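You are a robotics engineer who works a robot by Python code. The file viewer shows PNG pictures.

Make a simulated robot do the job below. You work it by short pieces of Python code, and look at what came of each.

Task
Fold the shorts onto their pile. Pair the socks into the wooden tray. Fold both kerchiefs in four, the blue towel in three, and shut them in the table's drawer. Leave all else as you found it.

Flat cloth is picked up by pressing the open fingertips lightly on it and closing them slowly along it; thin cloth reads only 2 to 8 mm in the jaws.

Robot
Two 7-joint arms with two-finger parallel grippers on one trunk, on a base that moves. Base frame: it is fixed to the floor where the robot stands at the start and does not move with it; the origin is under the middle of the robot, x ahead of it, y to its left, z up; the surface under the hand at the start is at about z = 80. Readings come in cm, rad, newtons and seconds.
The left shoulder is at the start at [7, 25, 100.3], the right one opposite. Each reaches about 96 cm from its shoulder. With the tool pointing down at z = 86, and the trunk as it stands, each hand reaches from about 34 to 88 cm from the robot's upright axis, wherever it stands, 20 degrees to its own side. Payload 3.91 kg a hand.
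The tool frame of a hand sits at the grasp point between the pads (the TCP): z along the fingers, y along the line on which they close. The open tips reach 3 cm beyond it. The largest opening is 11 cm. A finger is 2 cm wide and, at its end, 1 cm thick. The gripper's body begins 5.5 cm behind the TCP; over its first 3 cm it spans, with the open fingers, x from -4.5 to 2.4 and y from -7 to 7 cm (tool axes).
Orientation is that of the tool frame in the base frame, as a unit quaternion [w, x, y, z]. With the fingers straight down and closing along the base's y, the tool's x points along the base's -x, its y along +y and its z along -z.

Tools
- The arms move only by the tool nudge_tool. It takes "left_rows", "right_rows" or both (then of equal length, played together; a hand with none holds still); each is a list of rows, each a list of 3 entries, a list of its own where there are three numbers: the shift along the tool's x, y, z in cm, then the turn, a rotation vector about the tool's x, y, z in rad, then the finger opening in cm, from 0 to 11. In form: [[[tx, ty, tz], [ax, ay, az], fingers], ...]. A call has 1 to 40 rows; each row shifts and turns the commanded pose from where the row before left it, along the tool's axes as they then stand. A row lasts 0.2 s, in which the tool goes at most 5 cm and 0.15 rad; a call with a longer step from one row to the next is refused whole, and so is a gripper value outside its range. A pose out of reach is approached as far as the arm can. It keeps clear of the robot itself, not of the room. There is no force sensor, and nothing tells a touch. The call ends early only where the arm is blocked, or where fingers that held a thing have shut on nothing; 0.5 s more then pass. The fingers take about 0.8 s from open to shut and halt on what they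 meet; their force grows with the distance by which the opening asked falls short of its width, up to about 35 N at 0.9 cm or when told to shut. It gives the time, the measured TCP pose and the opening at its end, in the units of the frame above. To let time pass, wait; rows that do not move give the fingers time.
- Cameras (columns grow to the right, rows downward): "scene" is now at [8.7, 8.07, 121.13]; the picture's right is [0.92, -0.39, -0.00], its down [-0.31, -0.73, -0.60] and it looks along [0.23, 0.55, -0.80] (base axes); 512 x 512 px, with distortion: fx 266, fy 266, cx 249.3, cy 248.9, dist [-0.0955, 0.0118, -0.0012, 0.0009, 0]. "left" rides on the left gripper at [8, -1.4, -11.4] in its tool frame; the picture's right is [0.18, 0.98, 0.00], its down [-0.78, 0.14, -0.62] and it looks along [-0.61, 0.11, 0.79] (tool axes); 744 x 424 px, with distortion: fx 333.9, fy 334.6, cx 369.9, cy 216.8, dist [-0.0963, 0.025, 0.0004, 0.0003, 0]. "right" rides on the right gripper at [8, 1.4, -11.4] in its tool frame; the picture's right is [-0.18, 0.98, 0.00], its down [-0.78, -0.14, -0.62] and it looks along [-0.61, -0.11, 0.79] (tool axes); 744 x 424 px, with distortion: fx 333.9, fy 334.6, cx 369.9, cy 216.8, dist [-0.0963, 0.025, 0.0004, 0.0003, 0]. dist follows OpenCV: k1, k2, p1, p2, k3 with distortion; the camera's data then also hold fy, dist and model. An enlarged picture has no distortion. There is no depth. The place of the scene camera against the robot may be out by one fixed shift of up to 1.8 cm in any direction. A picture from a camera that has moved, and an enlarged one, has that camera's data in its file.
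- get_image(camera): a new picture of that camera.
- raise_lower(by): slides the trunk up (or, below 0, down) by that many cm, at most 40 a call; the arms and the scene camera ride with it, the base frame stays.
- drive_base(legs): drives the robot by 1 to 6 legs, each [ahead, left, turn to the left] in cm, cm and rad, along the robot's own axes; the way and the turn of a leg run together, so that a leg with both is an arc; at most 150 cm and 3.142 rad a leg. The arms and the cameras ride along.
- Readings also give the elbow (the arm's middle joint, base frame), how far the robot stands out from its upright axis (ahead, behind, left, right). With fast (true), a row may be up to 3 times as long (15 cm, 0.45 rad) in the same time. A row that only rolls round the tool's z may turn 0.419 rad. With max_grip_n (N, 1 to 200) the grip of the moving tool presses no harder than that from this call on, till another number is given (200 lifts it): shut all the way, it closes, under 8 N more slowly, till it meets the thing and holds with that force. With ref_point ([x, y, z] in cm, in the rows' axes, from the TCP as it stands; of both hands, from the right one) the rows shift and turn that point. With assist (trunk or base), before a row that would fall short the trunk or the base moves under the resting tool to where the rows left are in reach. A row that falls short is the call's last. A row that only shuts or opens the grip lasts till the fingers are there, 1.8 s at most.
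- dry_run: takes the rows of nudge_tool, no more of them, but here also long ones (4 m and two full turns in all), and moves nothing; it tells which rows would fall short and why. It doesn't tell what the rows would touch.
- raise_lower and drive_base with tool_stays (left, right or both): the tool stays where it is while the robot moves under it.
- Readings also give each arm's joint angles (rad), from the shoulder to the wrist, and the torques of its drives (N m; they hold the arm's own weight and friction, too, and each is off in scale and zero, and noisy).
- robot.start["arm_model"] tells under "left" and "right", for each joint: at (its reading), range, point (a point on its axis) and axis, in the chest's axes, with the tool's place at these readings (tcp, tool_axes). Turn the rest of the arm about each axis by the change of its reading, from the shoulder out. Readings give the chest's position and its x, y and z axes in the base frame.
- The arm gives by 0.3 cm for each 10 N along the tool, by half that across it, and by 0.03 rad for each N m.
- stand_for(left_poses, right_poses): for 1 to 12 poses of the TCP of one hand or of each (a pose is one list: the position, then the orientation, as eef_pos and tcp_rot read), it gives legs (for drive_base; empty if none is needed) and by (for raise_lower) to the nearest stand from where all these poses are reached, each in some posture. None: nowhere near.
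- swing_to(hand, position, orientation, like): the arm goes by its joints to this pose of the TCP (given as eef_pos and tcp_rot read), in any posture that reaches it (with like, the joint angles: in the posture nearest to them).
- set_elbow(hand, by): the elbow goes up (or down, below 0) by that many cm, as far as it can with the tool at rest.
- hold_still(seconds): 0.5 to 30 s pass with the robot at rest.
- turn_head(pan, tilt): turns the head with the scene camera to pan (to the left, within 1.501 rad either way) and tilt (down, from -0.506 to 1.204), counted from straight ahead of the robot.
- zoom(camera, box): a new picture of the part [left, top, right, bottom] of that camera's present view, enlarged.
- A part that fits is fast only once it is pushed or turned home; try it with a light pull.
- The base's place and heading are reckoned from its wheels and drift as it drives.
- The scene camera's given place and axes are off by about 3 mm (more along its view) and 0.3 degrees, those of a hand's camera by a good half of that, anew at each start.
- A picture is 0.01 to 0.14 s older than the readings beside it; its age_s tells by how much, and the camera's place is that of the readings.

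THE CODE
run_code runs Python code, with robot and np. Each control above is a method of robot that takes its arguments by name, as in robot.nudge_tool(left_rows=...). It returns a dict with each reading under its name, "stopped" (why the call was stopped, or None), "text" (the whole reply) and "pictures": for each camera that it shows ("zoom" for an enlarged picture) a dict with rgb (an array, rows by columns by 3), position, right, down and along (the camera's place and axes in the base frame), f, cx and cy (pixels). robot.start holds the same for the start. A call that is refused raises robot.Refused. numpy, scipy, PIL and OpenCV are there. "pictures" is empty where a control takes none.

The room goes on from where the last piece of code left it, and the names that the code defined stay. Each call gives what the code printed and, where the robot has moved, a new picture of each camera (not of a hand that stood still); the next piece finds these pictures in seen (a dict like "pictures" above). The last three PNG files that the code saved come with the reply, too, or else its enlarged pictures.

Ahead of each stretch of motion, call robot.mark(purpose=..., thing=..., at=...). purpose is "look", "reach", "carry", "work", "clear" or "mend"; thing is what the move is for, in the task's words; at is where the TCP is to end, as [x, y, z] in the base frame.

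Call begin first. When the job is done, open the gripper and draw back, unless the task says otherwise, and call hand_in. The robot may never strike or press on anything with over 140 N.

Request:
begin()

```text
The code runs in /workdir/runs/start0.
t: 0.0
left_eef_pos: [34.4, 43.74, 90.23]
left_tcp_rot: [-0.003, 0.002, 1.0, -0.001]
left_gripper_width: 10.99
left_joint angles: [0.536, 1.869, -0.38, 2.332, 1.878, -1.522, 0.616]
left_joint torques: [6.86, 16.56, 8.42, -2.16, 0.02, -0.03, -0.25]
left_elbow: [2.89, 63.41, 110.8]
right_eef_pos: [54.96, 9.69, 85.39]
right_tcp_rot: [0.0, 0.0, 1.0, 0.002]
right_gripper_width: 10.99
right_joint angles: [1.325, 0.023, -1.154, 1.506, -1.864, 1.944, -1.768]
right_joint torques: [25.23, -3.86, 10.04, 2.48, -0.09, 0.15, 0.16]
right_elbow: [46.02, -24.1, 91.39]
trunk travel left (down, up): [-43.8, 50.2]
robot x, y, heading: [-0.14, -0.41, 0.002]
stands out: [60.0, 29.0, 72.0, 32.0]
chest position: [0.3, 0.2, 100.28]
chest axes: [[1.0, 0.0, -0.003], [0.0, 1.0, -0.002], [0.003, 0.002, 1.0]]
head pan, tilt: [1.168, 0.923]
at 0 s; pictures: scene, right, left
```

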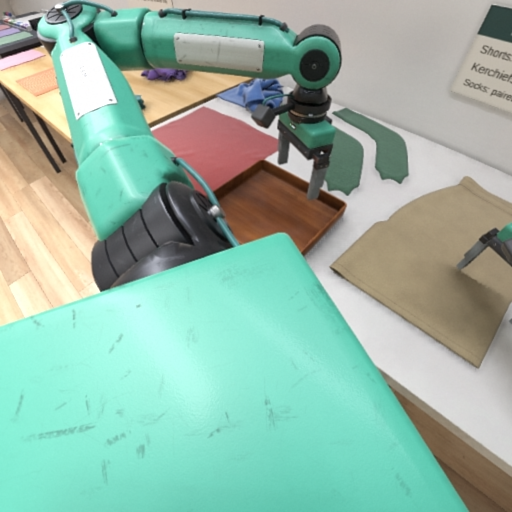

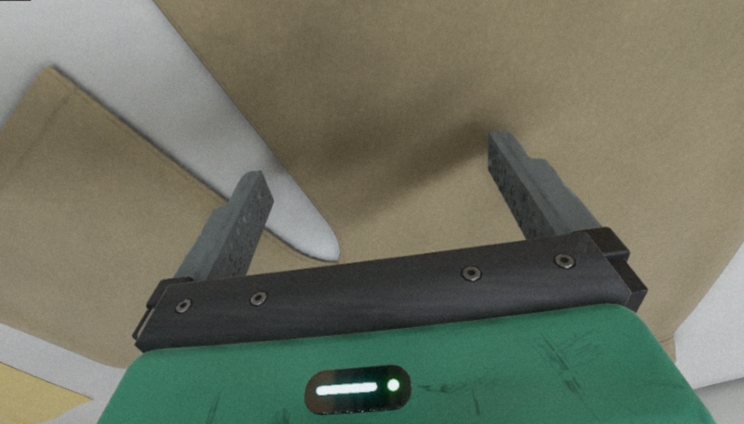

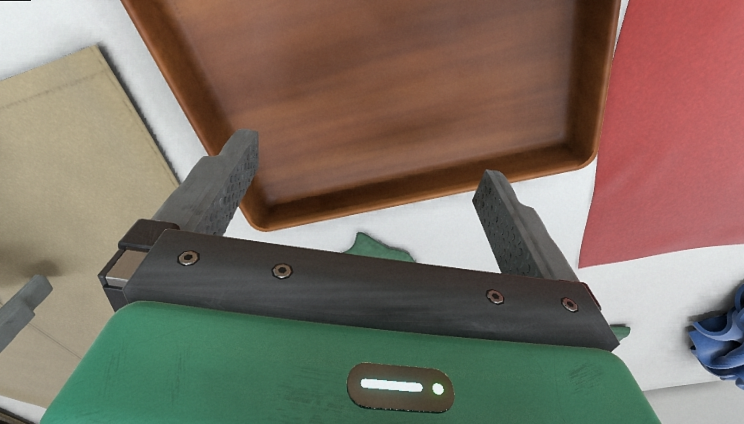

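```python
import json
s=robot.start
for k,v in s.items():
    if k not in('pictures','text'): print(k,v)
for k,p in s['pictures'].items():
    print(k,{a:(b if a!='rgb' else b.shape) for a,b in p.items()})
r=robot.zoom(camera='scene',box=[400,0,512,130])
print(r['text'])
print([m for m in dir(robot) if not m.startswith('_')])
```

```text
stopped None
t 0.0
left_eef_pos [34.4, 43.74, 90.23]
left_tcp_rot [-0.003, 0.002, 1.0, -0.001]
left_gripper_width 10.99
left_joint angles [0.536, 1.869, -0.38, 2.332, 1.878, -1.522, 0.616]
left_joint torques [6.86, 16.56, 8.42, -2.16, 0.02, -0.03, -0.25]
left_elbow [2.89, 63.41, 110.8]
right_eef_pos [54.96, 9.69, 85.39]
right_tcp_rot [0.0, 0.0, 1.0, 0.002]
right_gripper_width 10.99
right_joint angles [1.325, 0.023, -1.154, 1.506, -1.864, 1.944, -1.768]
right_joint torques [25.23, -3.86, 10.04, 2.48, -0.09, 0.15, 0.16]
right_elbow [46.02, -24.1, 91.39]
trunk travel left (down, up) [-43.8, 50.2]
robot x, y, heading [-0.14, -0.41, 0.002]
stands out [60.0, 29.0, 72.0, 32.0]
chest position [0.3, 0.2, 100.28]
chest axes [[1.0, 0.0, -0.003], [0.0, 1.0, -0.002], [0.003, 0.002, 1.0]]
head pan, tilt [1.168, 0.923]
arm_model {'left': {'at': [0.53634, 1.86942, -0.37978, 2.33106, 1.87745, -1.52175, 0.6161], 'range': [[-1.15192, 2.96706], [-0.40143, 2.56563], [-2.56563, 2.56563], [0.03491, 2.51327], [-2.86234, 2.86234], [-2.00713, 2.00713], [-3.00197, 3.00197]], 'point': [[6.7, 17.24, 0.09], [6.7, 24.8, 0.1], [4.89, 36.26, 3.16], [2.61, 63.22, 10.62], [13.37, 57.9, 10.64], [33.84, 43.32, 9.39], [33.84, 43.33, 3.89]], 'axis': [[0.0, -1.0, -0.002], [0.858, -0.001, 0.5136], [0.1511, -0.9552, -0.2544], [0.1378, 0.2752, -0.9515], [-0.8134, 0.5795, 0.0498], [-0.5803, -0.8144, -0.0023], [-0.0007, -0.0024, 1.0]], 'slides': [False, False, False, False, False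, False, False], 'tcp': [33.85, 43.36, -9.61], 'tool_axes': [[-1.0, 0.003, -0.0007], [0.003, 1.0, 0.0024], [0.0007, 0.0024, -1.0]]}, 'right': {'at': [1.3254, 0.02356, -1.15314, 1.50674, -1.86471, 1.94517, -1.76872], 'range': [[-1.15192, 2.96706], [-0.40143, 2.56563], [-2.56563, 2.56563], [0.03491, 2.51327], [-2.86234, 2.86234], [-2.00713, 2.00713], [-3.00197, 3.00197]], 'point': [[6.7, -17.64, 0.02], [6.7, -25.2, 0.0], [18.35, -25.48, -2.88], [45.76, -24.3, -8.82], [49.81, -13.69, -4.91], [54.34, 9.2, 4.5], [54.37, 9.24, -1.0]], 'axis': [[0.0, -1.0, -0.002], [-0.24, 0.002, -0.9708], [0.9705, -0.023, -0.24], [0.2101, -0.4073, 0.8888], [0.1801, 0.9097, 0.3743], [-0.9806, 0.1959, -0.0044], [0.0061, 0.0082, -0.9999]], 'slides': [False, False, False, False, False, False, False], 'tcp': [54.46, 9.35, -14.5], 'tool_axes': [[-1.0, -0.0007, -0.0061], [-0.0008, 1.0, 0.0082], [0.0061, 0.0082, -0.9999]]}}
scene {'position': array([  8.7 ,   8.07, 121.13]), 'right': array([ 0.9197, -0.3926, -0.002 ]), 'down': array([-0.3149, -0.7348, -0.6008]), 'along': array([ 0.2344,  0.5532, -0.7994]), 'f': 266.0, 'cx': 249.3, 'cy': 248.9, 'fy': 266.0, 'dist': array([-0.0955,  0.0118, -0.0012,  0.0009,  0.    ]), 'model': 'radial', 'age_s': 0.118, 'rgb': (512, 512, 3)}
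right {'position': array([47.06, 11.04, 96.72]), 'right': array([0.1758, 0.9844, 0.0052]), 'down': array([ 0.7752, -0.1416,  0.6157]), 'along': array([ 0.6068, -0.1041, -0.788 ]), 'f': 333.9, 'cx': 369.9, 'cy': 216.8, 'fy': 334.6, 'dist': array([-0.0963,  0.025 ,  0.0004,  0.0003,  0.    ]), 'model': 'radial', 'age_s': 0.117, 'rgb': (424, 744, 3)}
left {'position': array([ 26.48,  42.32, 101.66]), 'right': array([-1.768e-01,  9.842e-01, -2.000e-04]), 'down': array([0.7784, 0.1401, 0.6121]), 'along': array([ 0.6024,  0.1081, -0.7909]), 'f': 333.9, 'cx': 369.9, 'cy': 216.8, 'fy': 334.6, 'dist': array([-0.0963,  0.025 ,  0.0004,  0.0003,  0.    ]), 'model': 'radial', 'age_s': 0.116, 'rgb': (424, 744, 3)}
2.97 times; it has an f, cx and cy of its own
['Refused', 'start']
at 0 s; pictures: 002_zoom.png
```

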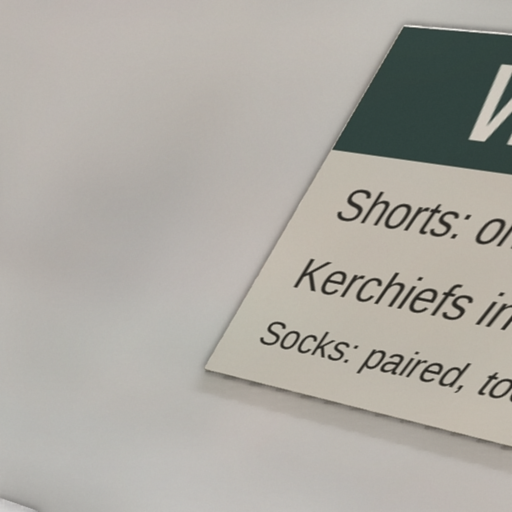

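```python
from PIL import Image
import cv2
def save(p,name):
    Image.fromarray(np.asarray(p['rgb']).astype(np.uint8)).save(name)
robot.mark(purpose='look',thing='table and sign',at=[55,9.7,85.4])
r=robot.turn_head(pan=0.25,tilt=0.6)
print(r['text'])
S1=robot.get_image(camera='scene')['pictures']['scene']
```

```text
t: 1.6
left_eef_pos: [34.37, 43.77, 90.22]
left_tcp_rot: [-0.003, 0.002, 1.0, -0.002]
left_gripper_width: 10.99
left_joint angles: [0.538, 1.871, -0.382, 2.33, 1.88, -1.52, 0.614]
left_joint torques: [6.61, 16.41, 8.53, -2.32, 0.03, -0.09, -0.26]
left_elbow: [2.89, 63.41, 110.8]
right_eef_pos: [54.97, 9.7, 85.39]
right_tcp_rot: [-0.001, 0.0, 1.0, 0.002]
right_gripper_width: 10.99
right_joint angles: [1.326, 0.023, -1.154, 1.504, -1.864, 1.946, -1.77]
right_joint torques: [25.48, -2.69, 9.77, 1.87, 0.08, 0.12, 0.3]
right_elbow: [46.02, -24.1, 91.39]
trunk travel left (down, up): [-43.8, 50.2]
robot x, y, heading: [-0.14, -0.41, 0.002]
stands out: [60.0, 29.0, 72.0, 32.0]
chest position: [0.3, 0.2, 100.28]
chest axes: [[1.0, 0.0, -0.003], [0.0, 1.0, -0.002], [0.003, 0.002, 1.0]]
head pan, tilt: [0.248, 0.602]
at 2 s; pictures: scene
```

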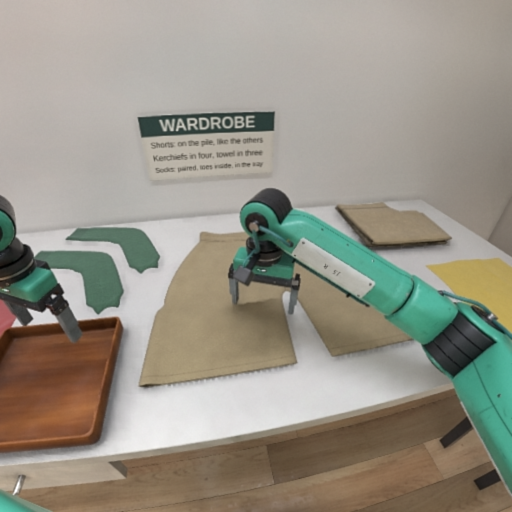

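```python
z=robot.zoom(camera='scene',box=[130,70,290,230])
z2=robot.zoom(camera='scene',box=[325,160,465,300])
z3=robot.zoom(camera='scene',box=[20,190,180,350])
print({k:v for k,v in S1.items() if k!='rgb'})
```

```text
{'position': array([ 15.37,   2.78, 124.17]), 'right': array([ 0.2455, -0.9694,  0.0012]), 'down': array([-0.5514, -0.1406, -0.8223]), 'along': array([ 0.7973,  0.2012, -0.5691]), 'f': 266.0, 'cx': 249.3, 'cy': 248.9, 'fy': 266.0, 'dist': array([-0.0955,  0.0118, -0.0012,  0.0009,  0.    ]), 'model': 'radial', 'age_s': 0.093}
at 2 s; pictures: 006_zoom.png, 007_zoom.png, 008_zoom.png
```

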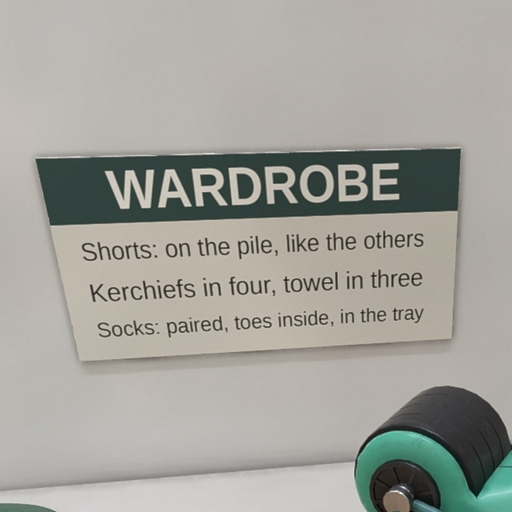

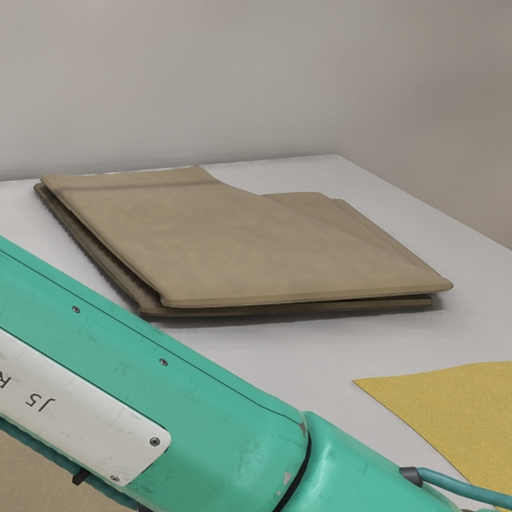

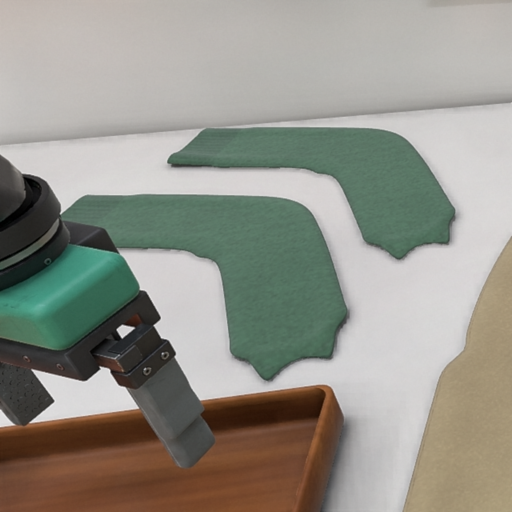

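```python
r=robot.turn_head(pan=-0.55,tilt=0.8)
S2=robot.get_image(camera='scene')['pictures']['scene']
print({k:v for k,v in S2.items() if k!='rgb'})
```

```text
{'position': array([ 13.32,  -4.62, 122.25]), 'right': array([-0.5211, -0.8535,  0.0033]), 'down': array([-0.6137,  0.372 , -0.6964]), 'along': array([ 0.5932, -0.3649, -0.7176]), 'f': 266.0, 'cx': 249.3, 'cy': 248.9, 'fy': 266.0, 'dist': array([-0.0955,  0.0118, -0.0012,  0.0009,  0.    ]), 'model': 'radial', 'age_s': 0.122}
at 3 s; pictures: scene
```

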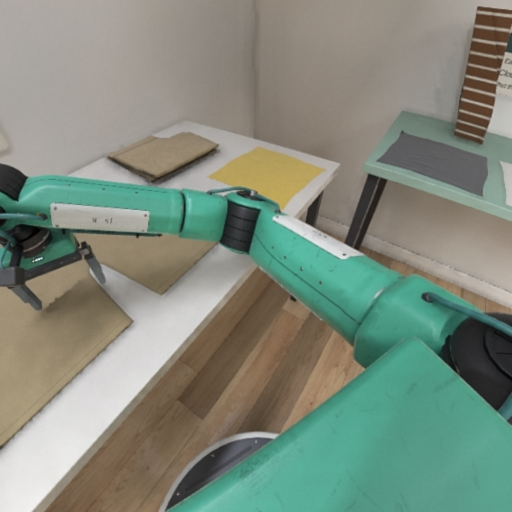

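```python
from scipy.spatial.transform import Rotation as Rot
def proj(p,P):
    P=np.asarray(P,float); d=P-np.asarray(p['position'])
    x=d@np.asarray(p['right']); y=d@np.asarray(p['down']); z=d@np.asarray(p['along'])
    zz=np.where(z>1e-3,z,1e-3)
    a=x/zz; b=y/zz
    if 'dist' in p and p['dist'] is not None:
        k1,k2,p1,p2,k3=p['dist']; r2=a*a+b*b
        bad=r2>2.6
        f=1+k1*r2+k2*r2*r2+k3*r2**3
        a,b=a*f+2*p1*a*b+p2*(r2+2*a*a), b*f+p1*(r2+2*b*b)+2*p2*a*b
        a=np.where(bad,99,a)
    u=a*p['f']+p['cx']; v=b*p.get('fy',p['f'])+p['cy']
    u=np.where(z>1e-3,u,-1e4)
    return np.stack([u,v],-1)
def ray(p,uv):
    uv=np.asarray(uv,float).reshape(-1,1,2)
    K=np.array([[p['f'],0,p['cx']],[0,p.get('fy',p['f']),p['cy']],[0,0,1]])
    D=np.asarray(p['dist'],float) if p.get('dist') is not None else np.zeros(5)
    n=cv2.undistortPointsIter(uv,K,D,None,None,(3,50,1e-9)).reshape(-1,2)
    return n[:,:1]*np.asarray(p['right'])+n[:,1:]*np.asarray(p['down'])+np.asarray(p['along'])
def onz(p,uv,z=80.):
    d=ray(p,uv); o=np.asarray(p['position'])
    return o+d*((z-o[2])/d[:,2:3])
def ortho(p,xr,yr,z=80.,s=8):
    xs=np.arange(xr[1],xr[0],-1/s); ys=np.arange(yr[1],yr[0],-1/s)
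    X,Y=np.meshgrid(xs,ys,indexing='ij')
    uv=proj(p,np.stack([X,Y,np.full_like(X,z)],-1)).astype(np.float32)
    return cv2.remap(np.asarray(p['rgb']).astype(np.uint8),uv[...,0],uv[...,1],cv2.INTER_CUBIC)
def grid(im,xr,yr,s=8,step=10):
    im=im.copy(); ov=im.copy()
    for x in range(int(np.ceil(xr[0]/step))*step,int(xr[1])+1,step):
        r=int(round((xr[1]-x)*s)); cv2.line(ov,(0,r),(im.shape[1],r),(0,0,255),1)
    for y in range(int(np.ceil(yr[0]/step))*step,int(yr[1])+1,step):
        c=int(round((yr[1]-y)*s)); cv2.line(ov,(c,0),(c,im.shape[0]),(0,0,255),1)
    im=cv2.addWeighted(im,0.7,ov,0.3,0)
    for x in range(int(np.ceil(xr[0]/step))*step,int(xr[1])+1,step):
        r=int(round((xr[1]-x)*s)); cv2.putText(im,str(x),(2,r-2),0,0.4,(255,0,0),1)
    for y in range(int(np.ceil(yr[0]/step))*step,int(yr[1])+1,step):
        c=int(round((yr[1]-y)*s)); cv2.putText(im,str(y),(c+2,12),0,0.4,(255,0,0),1)
    return im
def top(p,xr,yr,name,z=80.,s=8,step=10):
    im=grid(ortho(p,xr,yr,z,s),xr,yr,s,step); Image.fromarray(im).save(name); return im
S0=robot.start['pictures']['scene']
top(S0,(10,110),(-10,150),'t0.png',s=6)
top(S1,(10,110),(-90,70),'t1.png',s=6)
top(S2,(10,110),(-100,60),'t2.png',s=6);
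```

```text
at 3 s; pictures: t0.png, t1.png, t2.png
```

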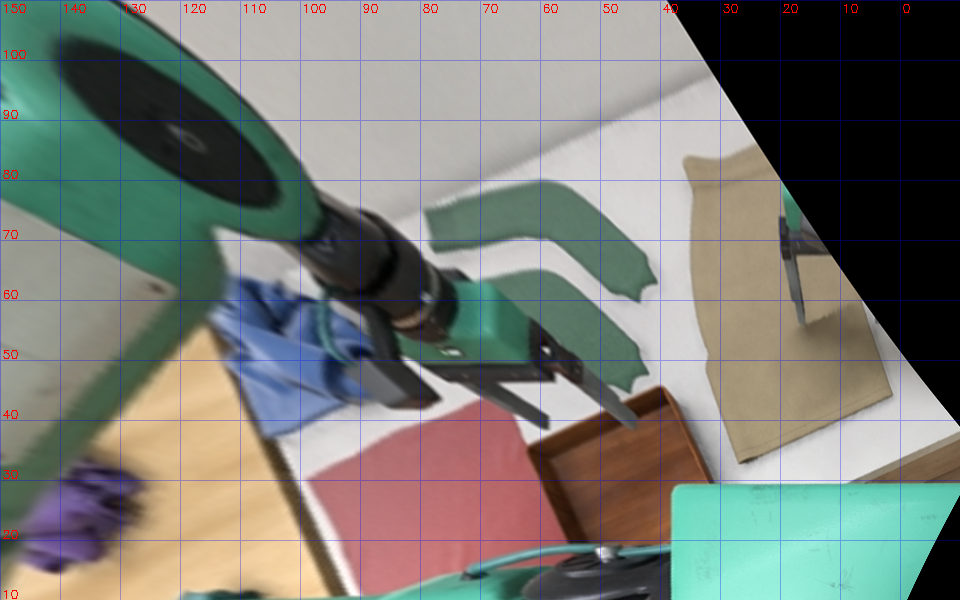

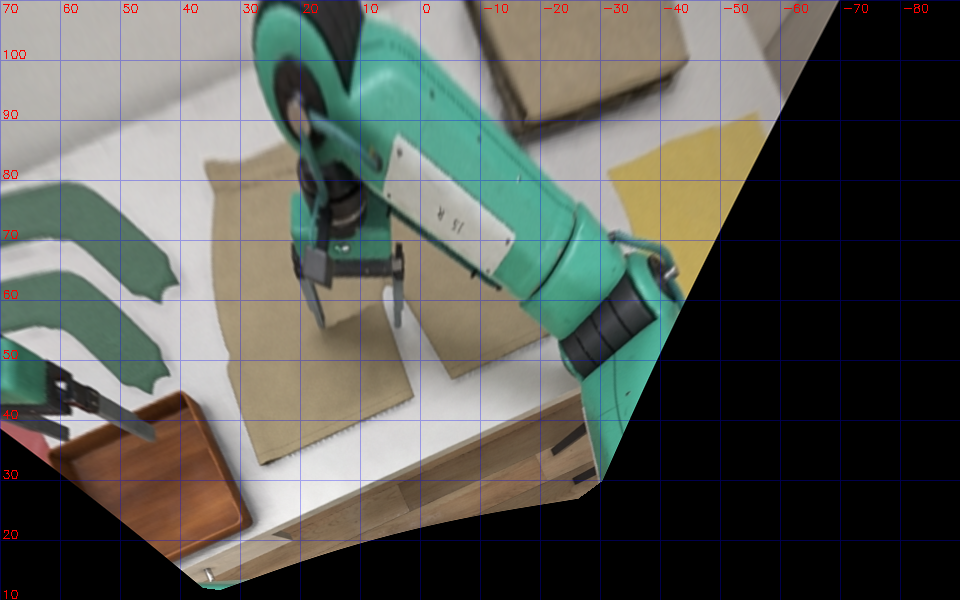

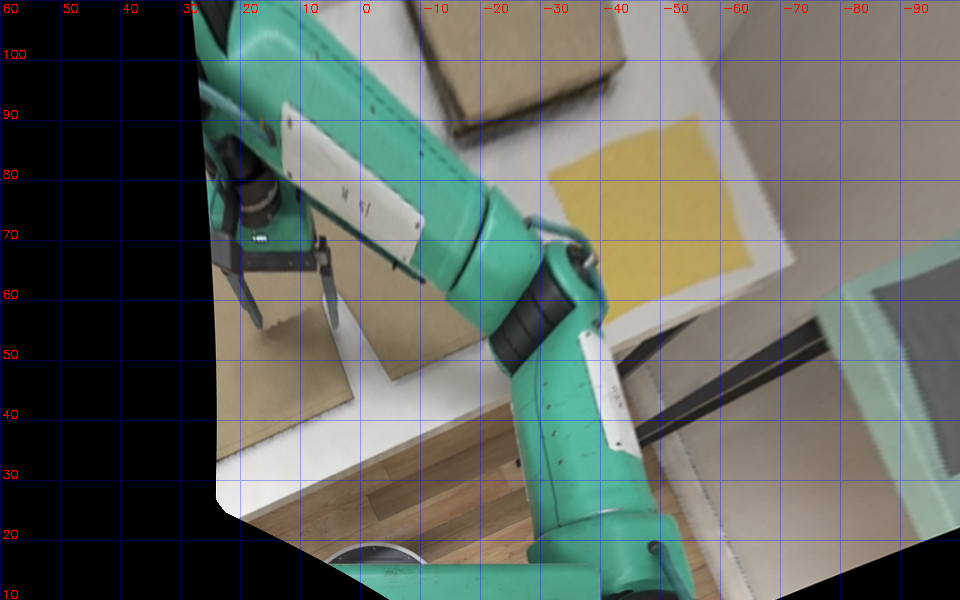

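```python
z=robot.zoom(camera='scene',box=[100,95,230,225]); Zp=z['pictures']['zoom']
z2=robot.zoom(camera='scene',box=[340,0,512,230])
top(Zp,(75,135),(-55,10),'t0.png',z=83,s=12,step=5);
save(Zp,'a.png');save(z2['pictures']['zoom'],'b.png')
```

```text
at 3 s; pictures: t0.png, a.png, b.png
```

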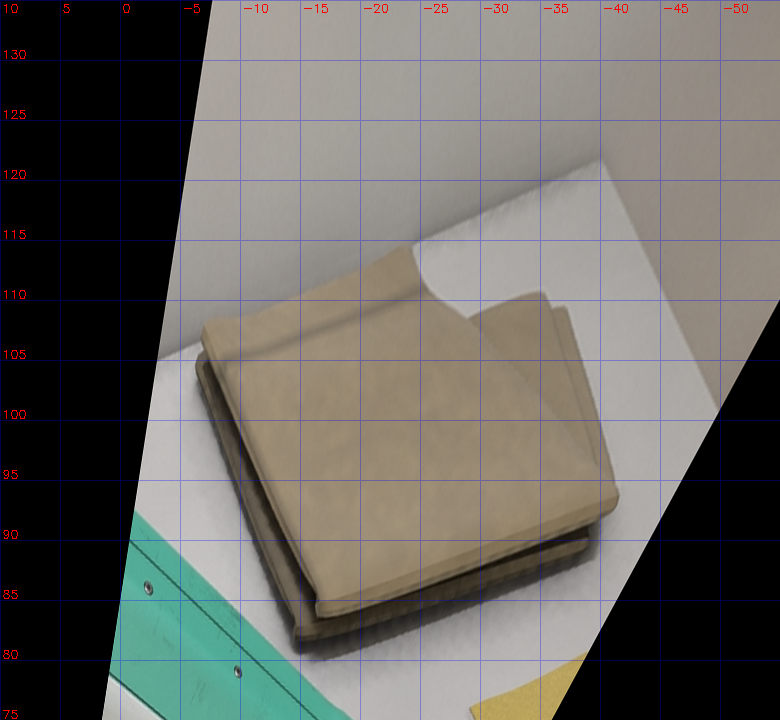

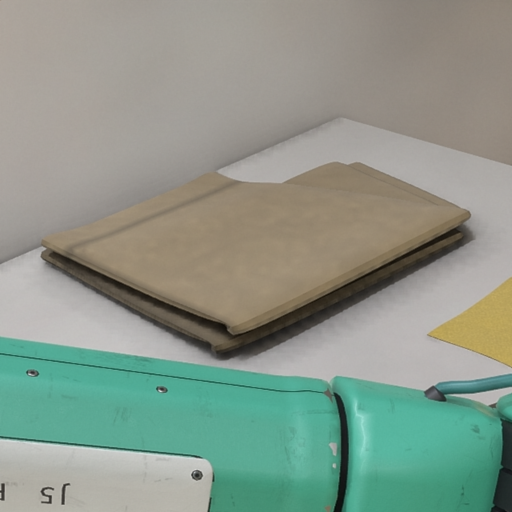

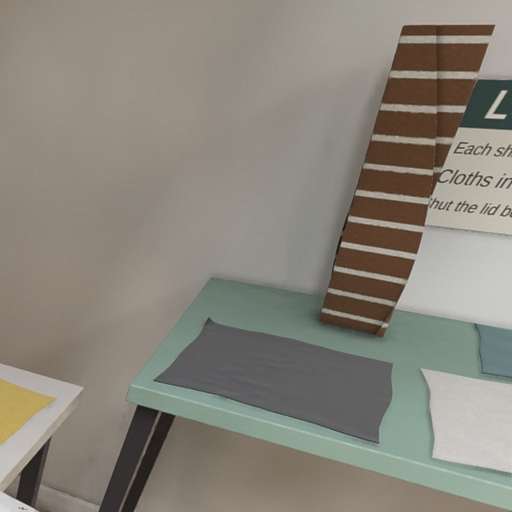

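```python
R0=robot.start['pictures']['right'];L0=robot.start['pictures']['left']
def tri(obs):
    A=np.zeros((3,3));b=np.zeros(3)
    for p,uv in obs:
        d=ray(p,uv)[0];d/=np.linalg.norm(d);M=np.eye(3)-np.outer(d,d);A+=M;b+=M@np.asarray(p['position'])
    P=np.linalg.solve(A,b)
    return P,[np.round(proj(p,P)-uv,1) for p,uv in obs]
print(tri([(R0,(52,66)),(S1,(333,355))]))
print(tri([(L0,(97,44)),(S1,(139,385)),(S0,(331,267))]))
print(tri([(L0,(579,268)),(S0,(278,139))]))
print(tri([(L0,(360,232)),(S1,(99,313)),(S0,(348,195))]))
E=np.vstack([onz(S1,[(0,464),(200,441),(440,388)]),onz(S2,[(42,511),(240,263),(339,164)])]);print(E)
print(np.polyfit(E[:,1],E[:,0],1))
print(robot.dry_run(right_rows=[[[0,0,-10],[0,0,0],11]])['text'])
```

```text
(array([47.66691436, -5.64907546, 79.33611019]), [array([ 0.7, -1.5]), array([ 0.3, -0.3])])
(array([32.58876413, 26.49273798, 80.4207887 ]), [array([-0.6,  0.7]), array([ 0.2, -0.7]), array([-0.9,  0.4])])
(array([35.11467861, 53.68111087, 91.02870535]), [array([  0.2, -11.9]), array([ 1.7, -2.1])])
(array([46.25905411, 44.02330173, 79.40688003]), [array([-10.5,   7.5]), array([ 7.7, -2.8]), array([-11.9,  -1.9])])
[[ 15.19414994  39.93193919  80.        ]
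 [ 27.3675361   13.2537977   80.        ]
 [ 44.13593042 -24.16956623  80.        ]
 [ 23.09744104  19.14356401  80.        ]
 [ 45.72904461 -22.27275956  80.        ]
 [ 66.23618942 -71.80835886  80.        ]]
[-0.46531135 33.39875845]
every row is in reach
at 3 s; pictures: scene
```

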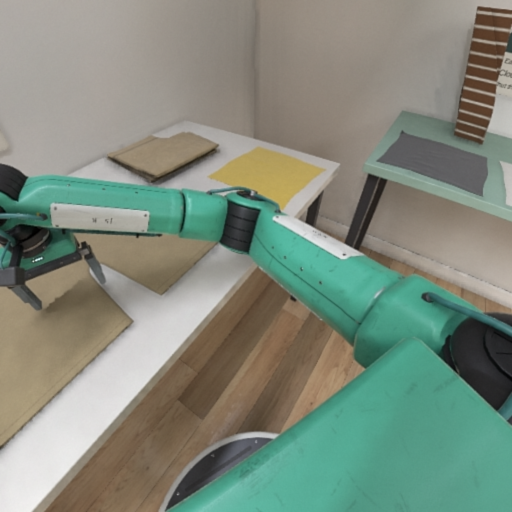

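```python
TH=0.43
RT=Rot.from_euler('z',TH).as_matrix()
def T2W(P): return np.asarray(P,float)@RT.T
def W2T(P): return np.asarray(P,float)@RT
def camT(p):
    q=dict(p)
    for k in('position','right','down','along'): q[k]=W2T(p[k])
    return q
def snap(c='scene'): return camT(robot.get_image(camera=c)['pictures'][c])
def zoom(c,box): return camT(robot.zoom(camera=c,box=[int(b) for b in box])['pictures']['zoom'])
ST={}
def upd(r):
    ST.update({k:v for k,v in r.items() if k not in('pictures',)}); return r
robot.mark(purpose='reach',thing='shorts',at=[55,9.7,109])
r=upd(robot.raise_lower(by=24))
r=upd(robot.turn_head(pan=0.5,tilt=1.0))
print(r['text'])
S3=snap()
top(S3,(10,110),(-80,100),'t0.png',s=6);
```

```text
t: 8.4
left_eef_pos: [34.38, 43.76, 114.21]
left_tcp_rot: [-0.003, 0.002, 1.0, -0.002]
left_gripper_width: 10.99
left_joint angles: [0.539, 1.871, -0.382, 2.334, 1.88, -1.52, 0.616]
left_joint torques: [6.6, 15.99, 8.48, -2.22, 0.06, -0.06, -0.26]
left_elbow: [2.91, 63.41, 134.79]
right_eef_pos: [55.0, 9.67, 109.36]
right_tcp_rot: [0.0, 0.0, 1.0, 0.002]
right_gripper_width: 10.99
right_joint angles: [1.325, 0.024, -1.154, 1.51, -1.862, 1.946, -1.768]
right_joint torques: [25.89, -3.28, 10.63, 3.05, 0.09, 0.27, 0.23]
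right_elbow: [46.0, -24.2, 115.29]
trunk travel left (down, up): [-67.8, 26.2]
robot x, y, heading: [-0.14, -0.41, 0.002]
stands out: [60.0, 29.0, 72.0, 32.0]
chest position: [0.39, 0.24, 124.25]
chest axes: [[1.0, 0.0, -0.003], [0.0, 1.0, -0.002], [0.003, 0.002, 1.0]]
head pan, tilt: [0.499, 1.0]
at 8 s; pictures: scene, right, left, t0.png
```

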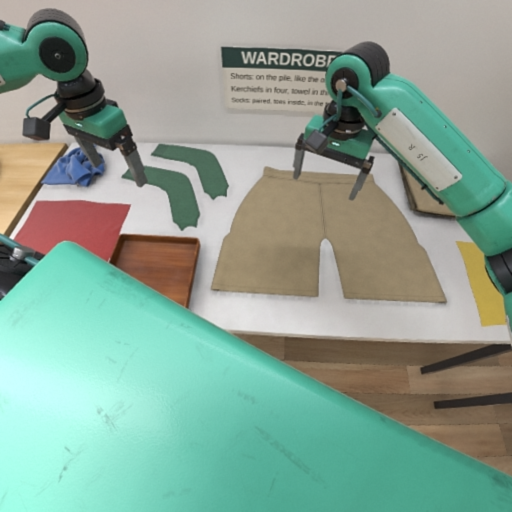

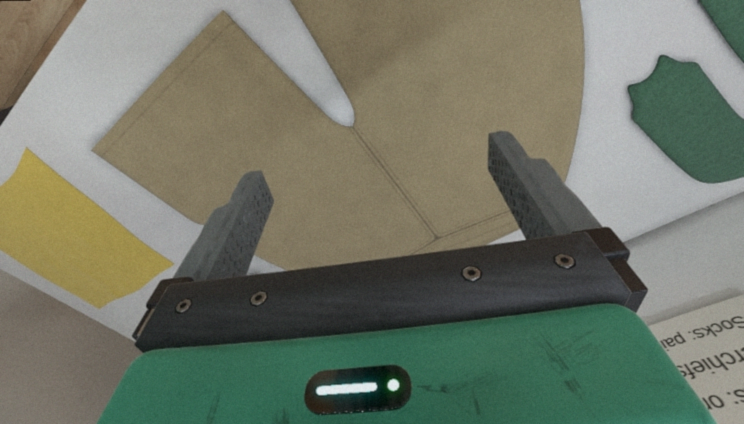

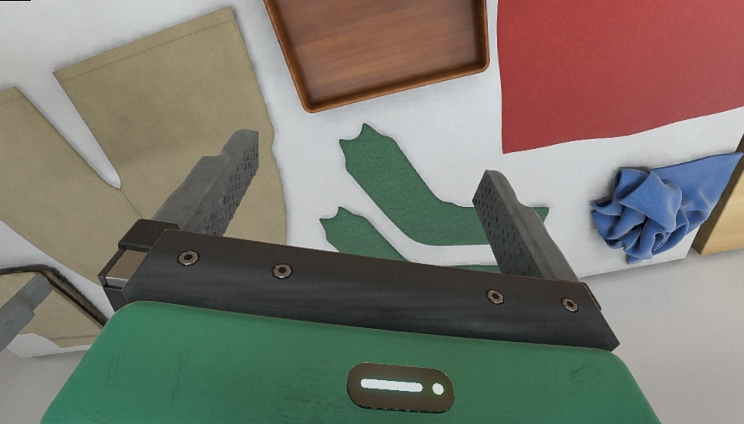

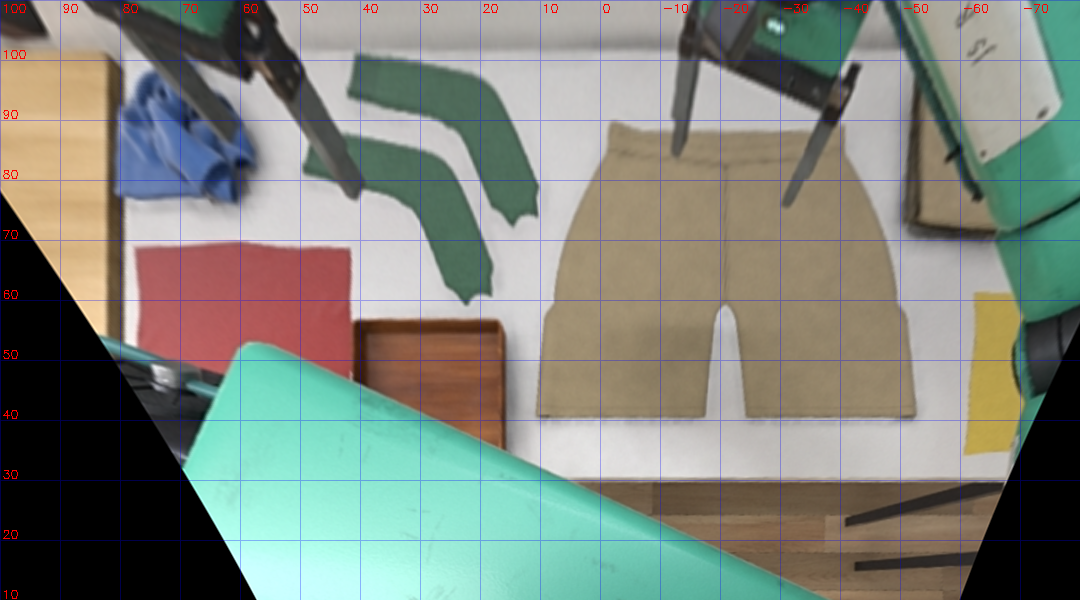

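```python
Zs=zoom('scene',[200,110,460,370])
top(Zs,(30,100),(-60,20),'t0.png',s=12,step=5)
Zt=zoom('left',[570,110,744,290]); save(Zt,'a.png')
Zk=zoom('scene',[110,120,240,250]); top(Zk,(52,105),(5,55),'t1.png',s=14,step=5);
```

```text
at 8 s; pictures: t0.png, a.png, t1.png
```

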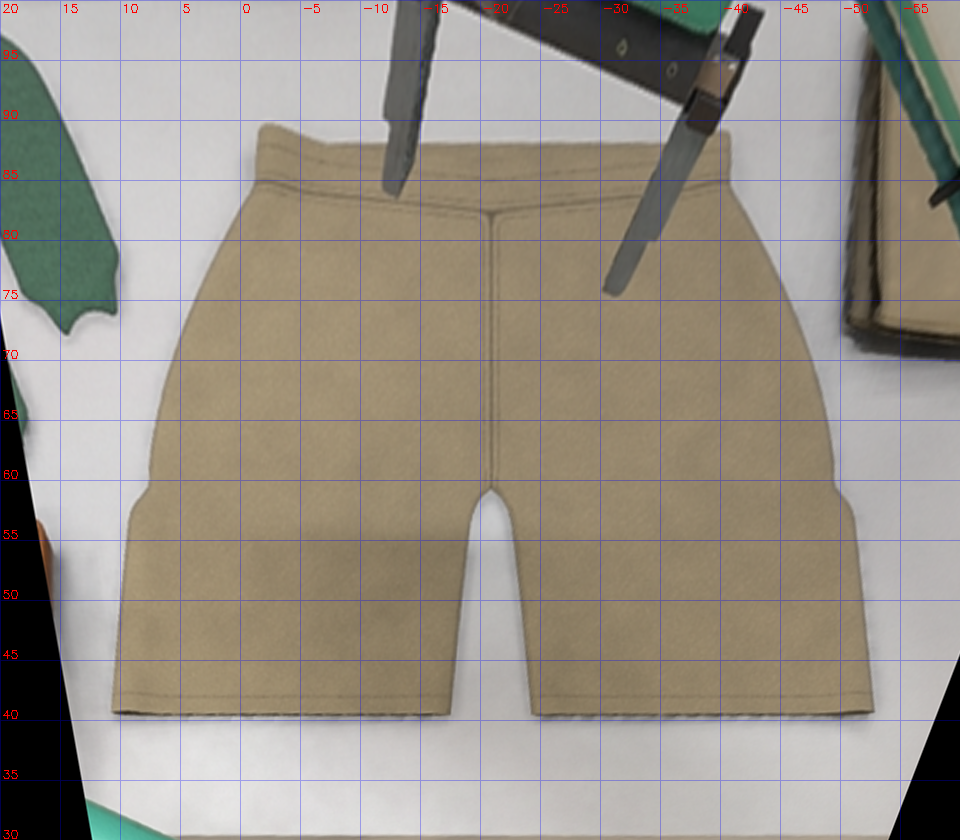

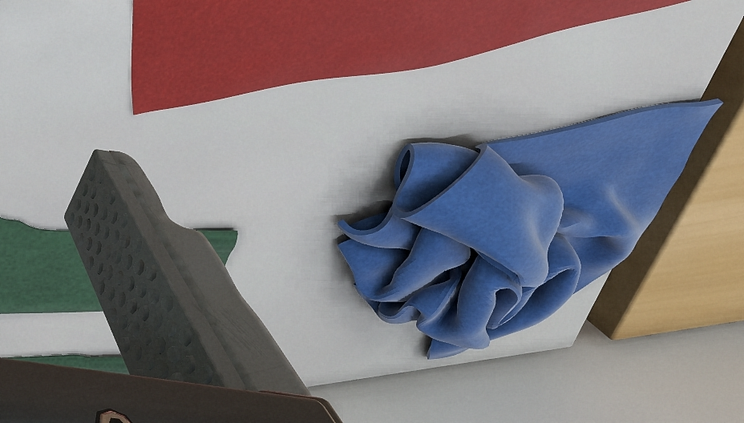

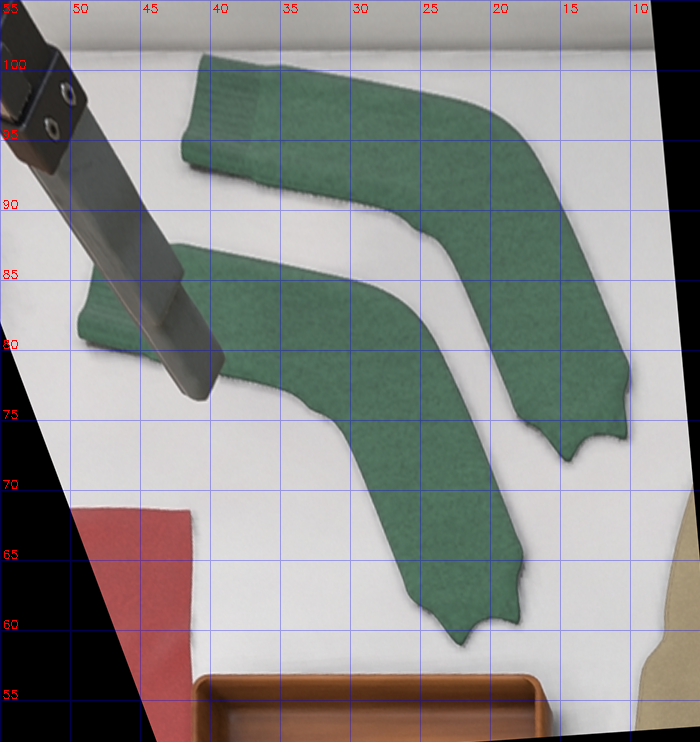

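```python
from scipy.spatial.transform import Slerp
from scipy.interpolate import PchipInterpolator
from scipy.optimize import least_squares
RD=np.diag([-1.,1,-1])
d2r=np.pi/180
def Rx(a): return Rot.from_euler('x',a,degrees=True).as_matrix()
def Ry(a): return Rot.from_euler('y',a,degrees=True).as_matrix()
def Rz(a): return Rot.from_euler('z',a,degrees=True).as_matrix()
def ori(yaw=0,pitch=0,roll=0):
    # table frame; pitch>0 fingers point along hand's forward, roll>0 fingers point to hand's left
    return Rz(yaw)@Rx(roll)@Ry(-pitch)@RD
def q2R(q): return Rot.from_quat([q[1],q[2],q[3],q[0]]).as_matrix()
def R2q(R):
    q=Rot.from_matrix(R).as_quat(); return [q[3],q[0],q[1],q[2]]
def cur(h):
    P=W2T(ST[h+'_eef_pos']); R=RT.T@q2R(ST[h+'_tcp_rot'])
    return P+3*R[:,2],R,ST[h+'_gripper_width']     # fingertip point
def base():
    x,y,a=ST['robot x, y, heading']; p=W2T([x,y,0]); return np.array([p[0],p[1],(a-TH)/d2r])
AM=robot.start['arm_model']
def fk(h,q):
    m=AM[h]; R=np.eye(3); t=np.zeros(3); pts=[];axs=[]
    for i in range(7):
        a=np.array(m['axis'][i]);a=a/np.linalg.norm(a);p=np.array(m['point'][i])
        pts.append(R@p+t);axs.append(R@a)
        Ri=Rot.from_rotvec(a*(q[i]-m['at'][i])).as_matrix()
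        t=t+R@(p-Ri@p); R=R@Ri
    return R@np.array(m['tcp'])+t, R@np.array(m['tool_axes']).T, np.array(pts), np.array(axs)
def ik(h,P,R,q0,w=0.05):
    rg=np.array(AM[h]['range']); q0=np.clip(np.array(q0,float),rg[:,0]+.03,rg[:,1]-.03)
    def f(q):
        p,r,_,_=fk(h,q); return np.r_[p-P,20*Rot.from_matrix(r@R.T).as_rotvec(),w*(q-q0)]
    s=least_squares(f,q0,bounds=(rg[:,0]+.02,rg[:,1]-.02),max_nfev=60)
    return s.x,np.linalg.norm(s.fun[:6])
def tochest(tip,R,b,zc):
    Rb=Rz(b[2]); P=np.asarray(tip,float)-3*R[:,2]
    return Rb.T@(P-np.array([b[0],b[1],zc]))-np.array([.5,.6,0]),Rb.T@R
for h in('left','right'):
    p,r,pts,_=fk(h,ST[h+'_joint angles']); print(p+ST['chest position'],ST[h+'_eef_pos'],np.round(r,2).tolist(),np.round(q2R(ST[h+'_tcp_rot']),2).tolist())
print(cur('left'),cur('right'),base())
def chain(h,poses,zc,q=None):
    q=ST[h+'_joint angles'] if q is None else q
    for tip,R,b in poses:
        P,Rc=tochest(tip,R,b,zc); q,e=ik(h,P,Rc,q); _,_,pts,_=fk(h,q)
        print(h,np.round(P,0),'err %.2f'%e,np.round(q,2),'elb',np.round(pts[3]),'wr',np.round(pts[5]))
A=(11,-33,28);B=(11,-56,28)
chain('right',[((87,-3,80),ori(0,25),A),((87,-10,89),ori(0,25,5),A),((87,-32,89),ori(0,25,5),B),((87,-39,82),ori(0,25,25),B)],124.3)
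chain('left',[((43,9,80),ori(0,0),A),((43,-10,98),ori(0,0,5),A),((43,-32,98),ori(0,0,5),B),((43,-51,82),ori(0,0,25),B)],124.3)
```

```text
[ 34.14671893  43.50929814 114.64006063] [34.38, 43.76, 114.21] [[-1.0, 0.0, 0.0], [0.0, 1.0, 0.0], [-0.0, 0.0, -1.0]] [[-1.0, 0.0, -0.01], [0.0, 1.0, -0.0], [0.01, -0.0, -1.0]]
[ 54.71139818   9.58861918 109.73164524] [55.0, 9.67, 109.36] [[-1.0, -0.0, 0.0], [-0.0, 1.0, 0.01], [-0.0, 0.01, -1.0]] [[-1.0, 0.0, 0.0], [0.0, 1.0, 0.0], [0.0, 0.0, -1.0]]
(array([ 49.47113851,  25.44096189, 111.210078  ]), array([[-0.90726966,  0.42048903, -0.00712343],
       [ 0.42050667,  0.90728875, -0.00112038],
       [ 0.0059919 , -0.00401193, -0.999974  ]]), 10.99) (array([ 54.02925932, -14.12728779, 106.360024  ]), array([[-0.90896575,  0.41686747,  0.00166748],
       [ 0.4168708 ,  0.90895848,  0.00363585],
       [ 0.        ,  0.00399998, -0.999992  ]]), 10.99) [ -0.29817223  -0.31431405 -24.52259363]
right [ 80.  -9. -42.] err 0.00 [ 1.16  0.09 -1.44  0.77 -2.36  1.21 -1.84] elb [ 44. -27. -16.] wr [ 72.  -5. -24.]
right [ 76. -16. -33.] err 0.00 [ 1.21  0.4  -1.37  1.25 -2.31  1.34 -1.75] elb [ 42. -39. -13.] wr [ 68. -13. -15.]
right [ 77. -15. -33.] err 0.00 [ 1.21  0.38 -1.37  1.22 -2.31  1.34 -1.75] elb [ 42. -38. -13.] wr [ 69. -12. -15.]
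right [ 73. -22. -40.] err 0.00 [ 0.98  0.65 -1.28  1.43 -2.37  0.91 -1.66] elb [ 34. -48. -18.] wr [ 62. -24. -24.]
left [ 47.  21. -41.] err 0.00 [ 0.63  0.76 -1.01  1.95  0.92 -1.64  0.48] elb [ 25.  51. -24.] wr [ 47.  21. -22.]
left [ 38.   4. -23.] err 0.00 [ 1.11  0.38 -1.27  2.21  1.26 -1.99  1.22] elb [ 41.  38. -16.] wr [38.  3. -4.]
left [ 39.   5. -23.] err 0.00 [ 1.11  0.41 -1.27  2.22  1.26 -1.98  1.2 ] elb [ 41.  39. -16.] wr [38.  4. -4.]
left [ 30. -12. -40.] err 0.00 [ 1.02 -0.2  -1.81  1.73  0.99 -1.99  1.5 ] elb [ 40.  15. -21.] wr [ 26. -19. -22.]
at 8 s; pictures: none, as the robot has not moved
```

```python
from scipy.interpolate import CubicHermiteSpline
def _spl(t,Y):
    Y=np.asarray(Y,float)
    D=PchipInterpolator(t,Y,axis=0).derivative()(t) if len(t)>2 else np.zeros_like(Y)
    D[0]=0;D[-1]=0
    return CubicHermiteSpline(t,Y,D,axis=0)
def plan(W,v=17.,w=0.5,T=None,start=None):
    # W: {hand:[(tip,R or None,opening or None),...]} same count for both hands
    seq={}
    for h,l in W.items():
        s=[cur(h) if start is None or h not in start else start[h]]
        if h in GRIP and (start is None or h not in start): s[0]=(s[0][0],s[0][1],GRIP[h])
        for p,R,g in l:
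            s.append((s[-1][0] if p is None else np.asarray(p,float),s[-1][1] if R is None else R,s[-1][2] if g is None else g))
        seq[h]=s
    n=len(next(iter(seq.values())))-1
    dt=np.zeros(n)
    for s in seq.values():
        for i in range(n):
            a=Rot.from_matrix(s[i][1].T@s[i+1][1]).magnitude()
            dt[i]=max(dt[i],np.linalg.norm(s[i+1][0]-s[i][0])/v,a/w,0.3)
    if T is not None:
        for i,x in enumerate(T):
            if x: dt[i]=max(x,0.2)
    for it in range(60):
        t=np.r_[0,np.cumsum(dt)]; N=max(1,int(np.ceil(t[-1]/0.2-1e-6))); ts=np.linspace(0,t[-1],N+1)
        out={};bad=np.zeros(n,bool);tr={}
        for h,s in seq.items():
            P=_spl(t,[x[0] for x in s])(ts); G=np.clip(_spl(t,[x[2] for x in s])(ts),0,11)
            rs=Rot.from_matrix([x[1] for x in s]); ang=np.r_[0,np.cumsum((rs[:-1].inv()*rs[1:]).magnitude()+1e-6)]
            Rs=Slerp(ang,rs)(np.clip(_spl(t,ang)(ts),0,ang[-1])).as_matrix()
            C=P-3*Rs[:,:,2]; rows=[]
            for k in range(N):
                d=Rs[k].T@(C[k+1]-C[k]); a=Rot.from_matrix(Rs[k].T@Rs[k+1]).as_rotvec()
                if np.linalg.norm(d)>4.9 or np.linalg.norm(a)>0.147: bad[min(n-1,np.searchsorted(t,(ts[k]+ts[k+1])/2)-1)]=True
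                rows.append([[float(x) for x in d],[float(x) for x in a],float(round(G[k+1],2))])
            out[h+'_rows']=rows;tr[h]=(P,Rs,G)
        if not bad.any(): break
        dt[bad]*=1.05
    return out,seq
GRIP={}
def show():
    for h in('left','right'):
        p,R,g=cur(h); print(h,'tip',np.round(p,2),'dir',np.round(R[:,2],2),'y',np.round(R[:,1],2),'open',g,'q',np.round(ST[h+'_joint angles'],2).tolist(),'tq',np.round(ST[h+'_joint torques'][:4],1).tolist(),'elb',np.round(W2T(ST[h+'_elbow'])))
    print('base',np.round(base(),1),'chest z',ST['chest position'][2],'t',ST['t'],'stopped',ST['stopped'])
def move(left=None,right=None,v=17.,w=0.5,T=None,dry=False,quiet=False,start=None,**kw):
    W={h:l for h,l in(('left',left),('right',right)) if l}
    rows,seq=plan(W,v,w,T,start); N=len(next(iter(rows.values())))
    if dry:
        if N>40:
            print('rows',N,'(first 40 tested)')
        print(N,robot.dry_run(**{k:r[:40] for k,r in rows.items()})['text']); return
    for i in range(0,N,40):
        r=upd(robot.nudge_tool(**{k:x[i:i+40] for k,x in rows.items()},**kw))
        for h in W: GRIP[h]=rows[h+'_rows'][min(N,i+40)-1][2]
        if r['stopped']: print('STOPPED',r['stopped']); break
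    if not quiet:
        for h in W: print(h,'err',np.round(cur(h)[0]-seq[h][-1][0],2),'rot err %.1f'%(Rot.from_matrix(cur(h)[1].T@seq[h][-1][1]).magnitude()/d2r),end='; ')
        print('rows',N); show()
    return r
def leg(b0,b1):
    th=(b1[2]-b0[2])*d2r; d=Rz(-b0[2]-(b1[2]-b0[2])/2)[:2,:2]@(np.array(b1[:2],float)-np.array(b0[:2],float))
    k=1 if abs(th)<1e-6 else (th/2)/np.sin(th/2)
    return [float(d[0]*k),float(d[1]*k),float(th)]
def drive(*bs,**kw):
    b=[base()]+list(bs)
    r=upd(robot.drive_base(legs=[leg(b[i],b[i+1]) for i in range(len(bs))],**kw)); show(); return r
def mark(p,thing,tip): robot.mark(purpose=p,thing=thing,at=[float(x) for x in T2W(np.asarray(tip,float)+[0,0,3])])
def head(pan,tilt): return upd(robot.turn_head(pan=pan,tilt=tilt))
def lookat(P):
    b=base(); d=Rz(-b[2])@(np.array([P[0]-b[0],P[1]-b[1],0.]))-[7,0,0]
    return head(float(np.arctan2(d[1],d[0])),float(min(1.2,np.arctan2(ST['chest position'][2]+21-80,np.hypot(d[0],d[1])-5))))
mark('reach','shorts',(86.5,-3.5,80))
r=drive((11,-33,28)); print(r['text'][-300:])
lookat((65,-15))
S=snap(); top(S,(20,110),(-90,60),'t0.png',s=6);
```

```text
left tip [ 21.05  22.51 111.22] dir [-0.01 -0.   -1.  ] y [-0.46  0.89 -0.  ] open 10.99 q [0.54, 1.87, -0.38, 2.33, 1.88, -1.52, 0.62] tq [7.1, 16.9, 8.4, -2.0] elb [-16.  25. 135.]
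right tip [ 55.11   2.01 106.38] dir [-0.  0. -1.] y [-0.47  0.89  0.  ] open 10.99 q [1.33, 0.02, -1.15, 1.51, -1.86, 1.95, -1.77] tq [24.4, -3.2, 9.8, 2.7] elb [ 63. -32. 115.]
base [ 10.9 -32.1  27.8] chest z 124.23 t 11.5 stopped None
.6, -3.0, 115.4]
trunk travel left (down, up): [-67.8, 26.2]
robot x, y, heading: [23.31, -24.6, 0.915]
stands out: [60.0, 29.0, 72.0, 32.0]
chest position: [23.46, -24.28, 124.23]
chest axes: [[0.6101, 0.7923, -0.0032], [-0.7923, 0.6101, -0.0017], [0.0006, 0.0036, 1.0]]
head pan, tilt: [0.499, 1.0]
at 13 s; pictures: scene, right, left, t0.png
```

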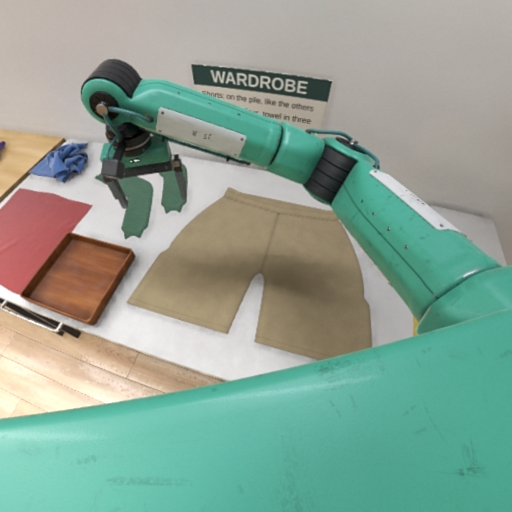

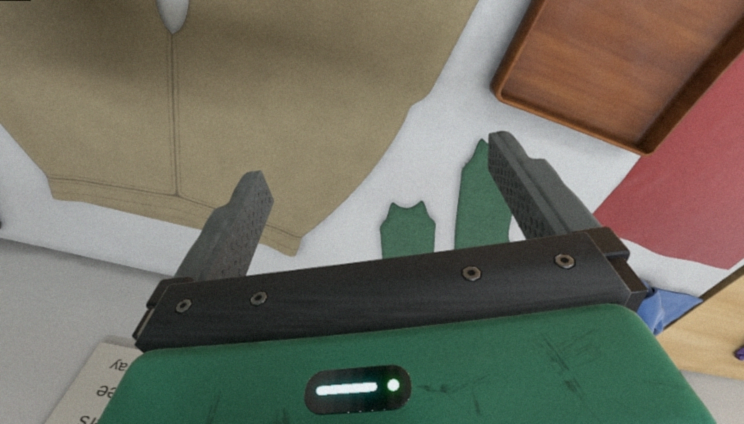

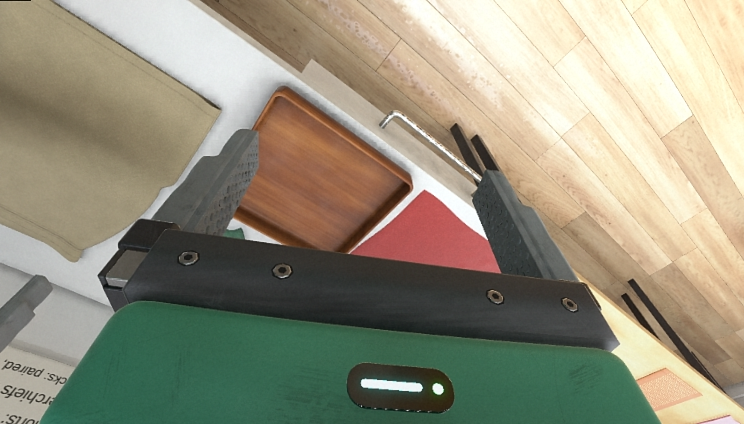

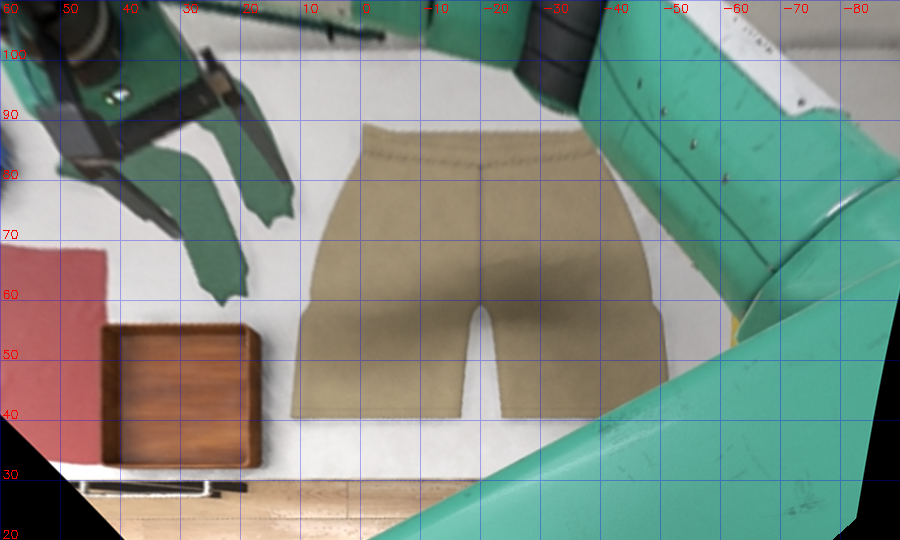

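```python
show()
Lc=snap('left');Rc=snap('right');S=snap()
a=grid(ortho(Lc,(30,100),(-25,25),80.3,10),(30,100),(-25,25),10,5)
b=grid(ortho(Rc,(30,100),(-25,25),80.3,10),(30,100),(-25,25),10,5)
Z=zoom('scene',[110,160,290,340])
c=grid(ortho(Z,(30,100),(-25,25),80.3,10),(30,100),(-25,25),10,5)
Image.fromarray(np.hstack([a,b,c])).save('t0.png')
print('hem',tri([(Lc,(221,109)),(S,(127,303))]))
print('waist',tri([(Lc,(75,261)),(Rc,(296,256)),(S,(229,188))]))
print('crotch',tri([(Rc,(172,34)),(S,(261,273))]))
LD=Lc; SD=S
```

```text
left tip [ 21.02  22.54 111.22] dir [-0.   -0.01 -1.  ] y [-0.46  0.89 -0.  ] open 10.99 q [0.54, 1.87, -0.38, 2.33, 1.88, -1.52, 0.62] tq [6.8, 16.7, 8.5, -2.2] elb [-16.  25. 135.]
right tip [ 55.06   2.03 106.36] dir [-0.  0. -1.] y [-0.47  0.89  0.  ] open 10.99 q [1.33, 0.02, -1.15, 1.51, -1.86, 1.95, -1.77] tq [24.5, -3.3, 10.6, 1.8] elb [ 63. -32. 115.]
base [ 10.9 -32.1  27.8] chest z 124.23 t 13.0 stopped None
hem (array([40.08534744, 10.87320136, 80.57446386]), [array([-0.1,  0.5]), array([0. , 0.2])])
waist (array([87.85903507, -1.07736374, 81.24541938]), [array([2.2, 2. ]), array([-4.2, -3. ]), array([-0.7, -0.5])])
crotch (array([ 59.64491804, -20.31157887,  79.28071348]), [array([ 0.4, -0.7]), array([ 0.2, -0.3])])
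at 13 s; pictures: t0.png
```

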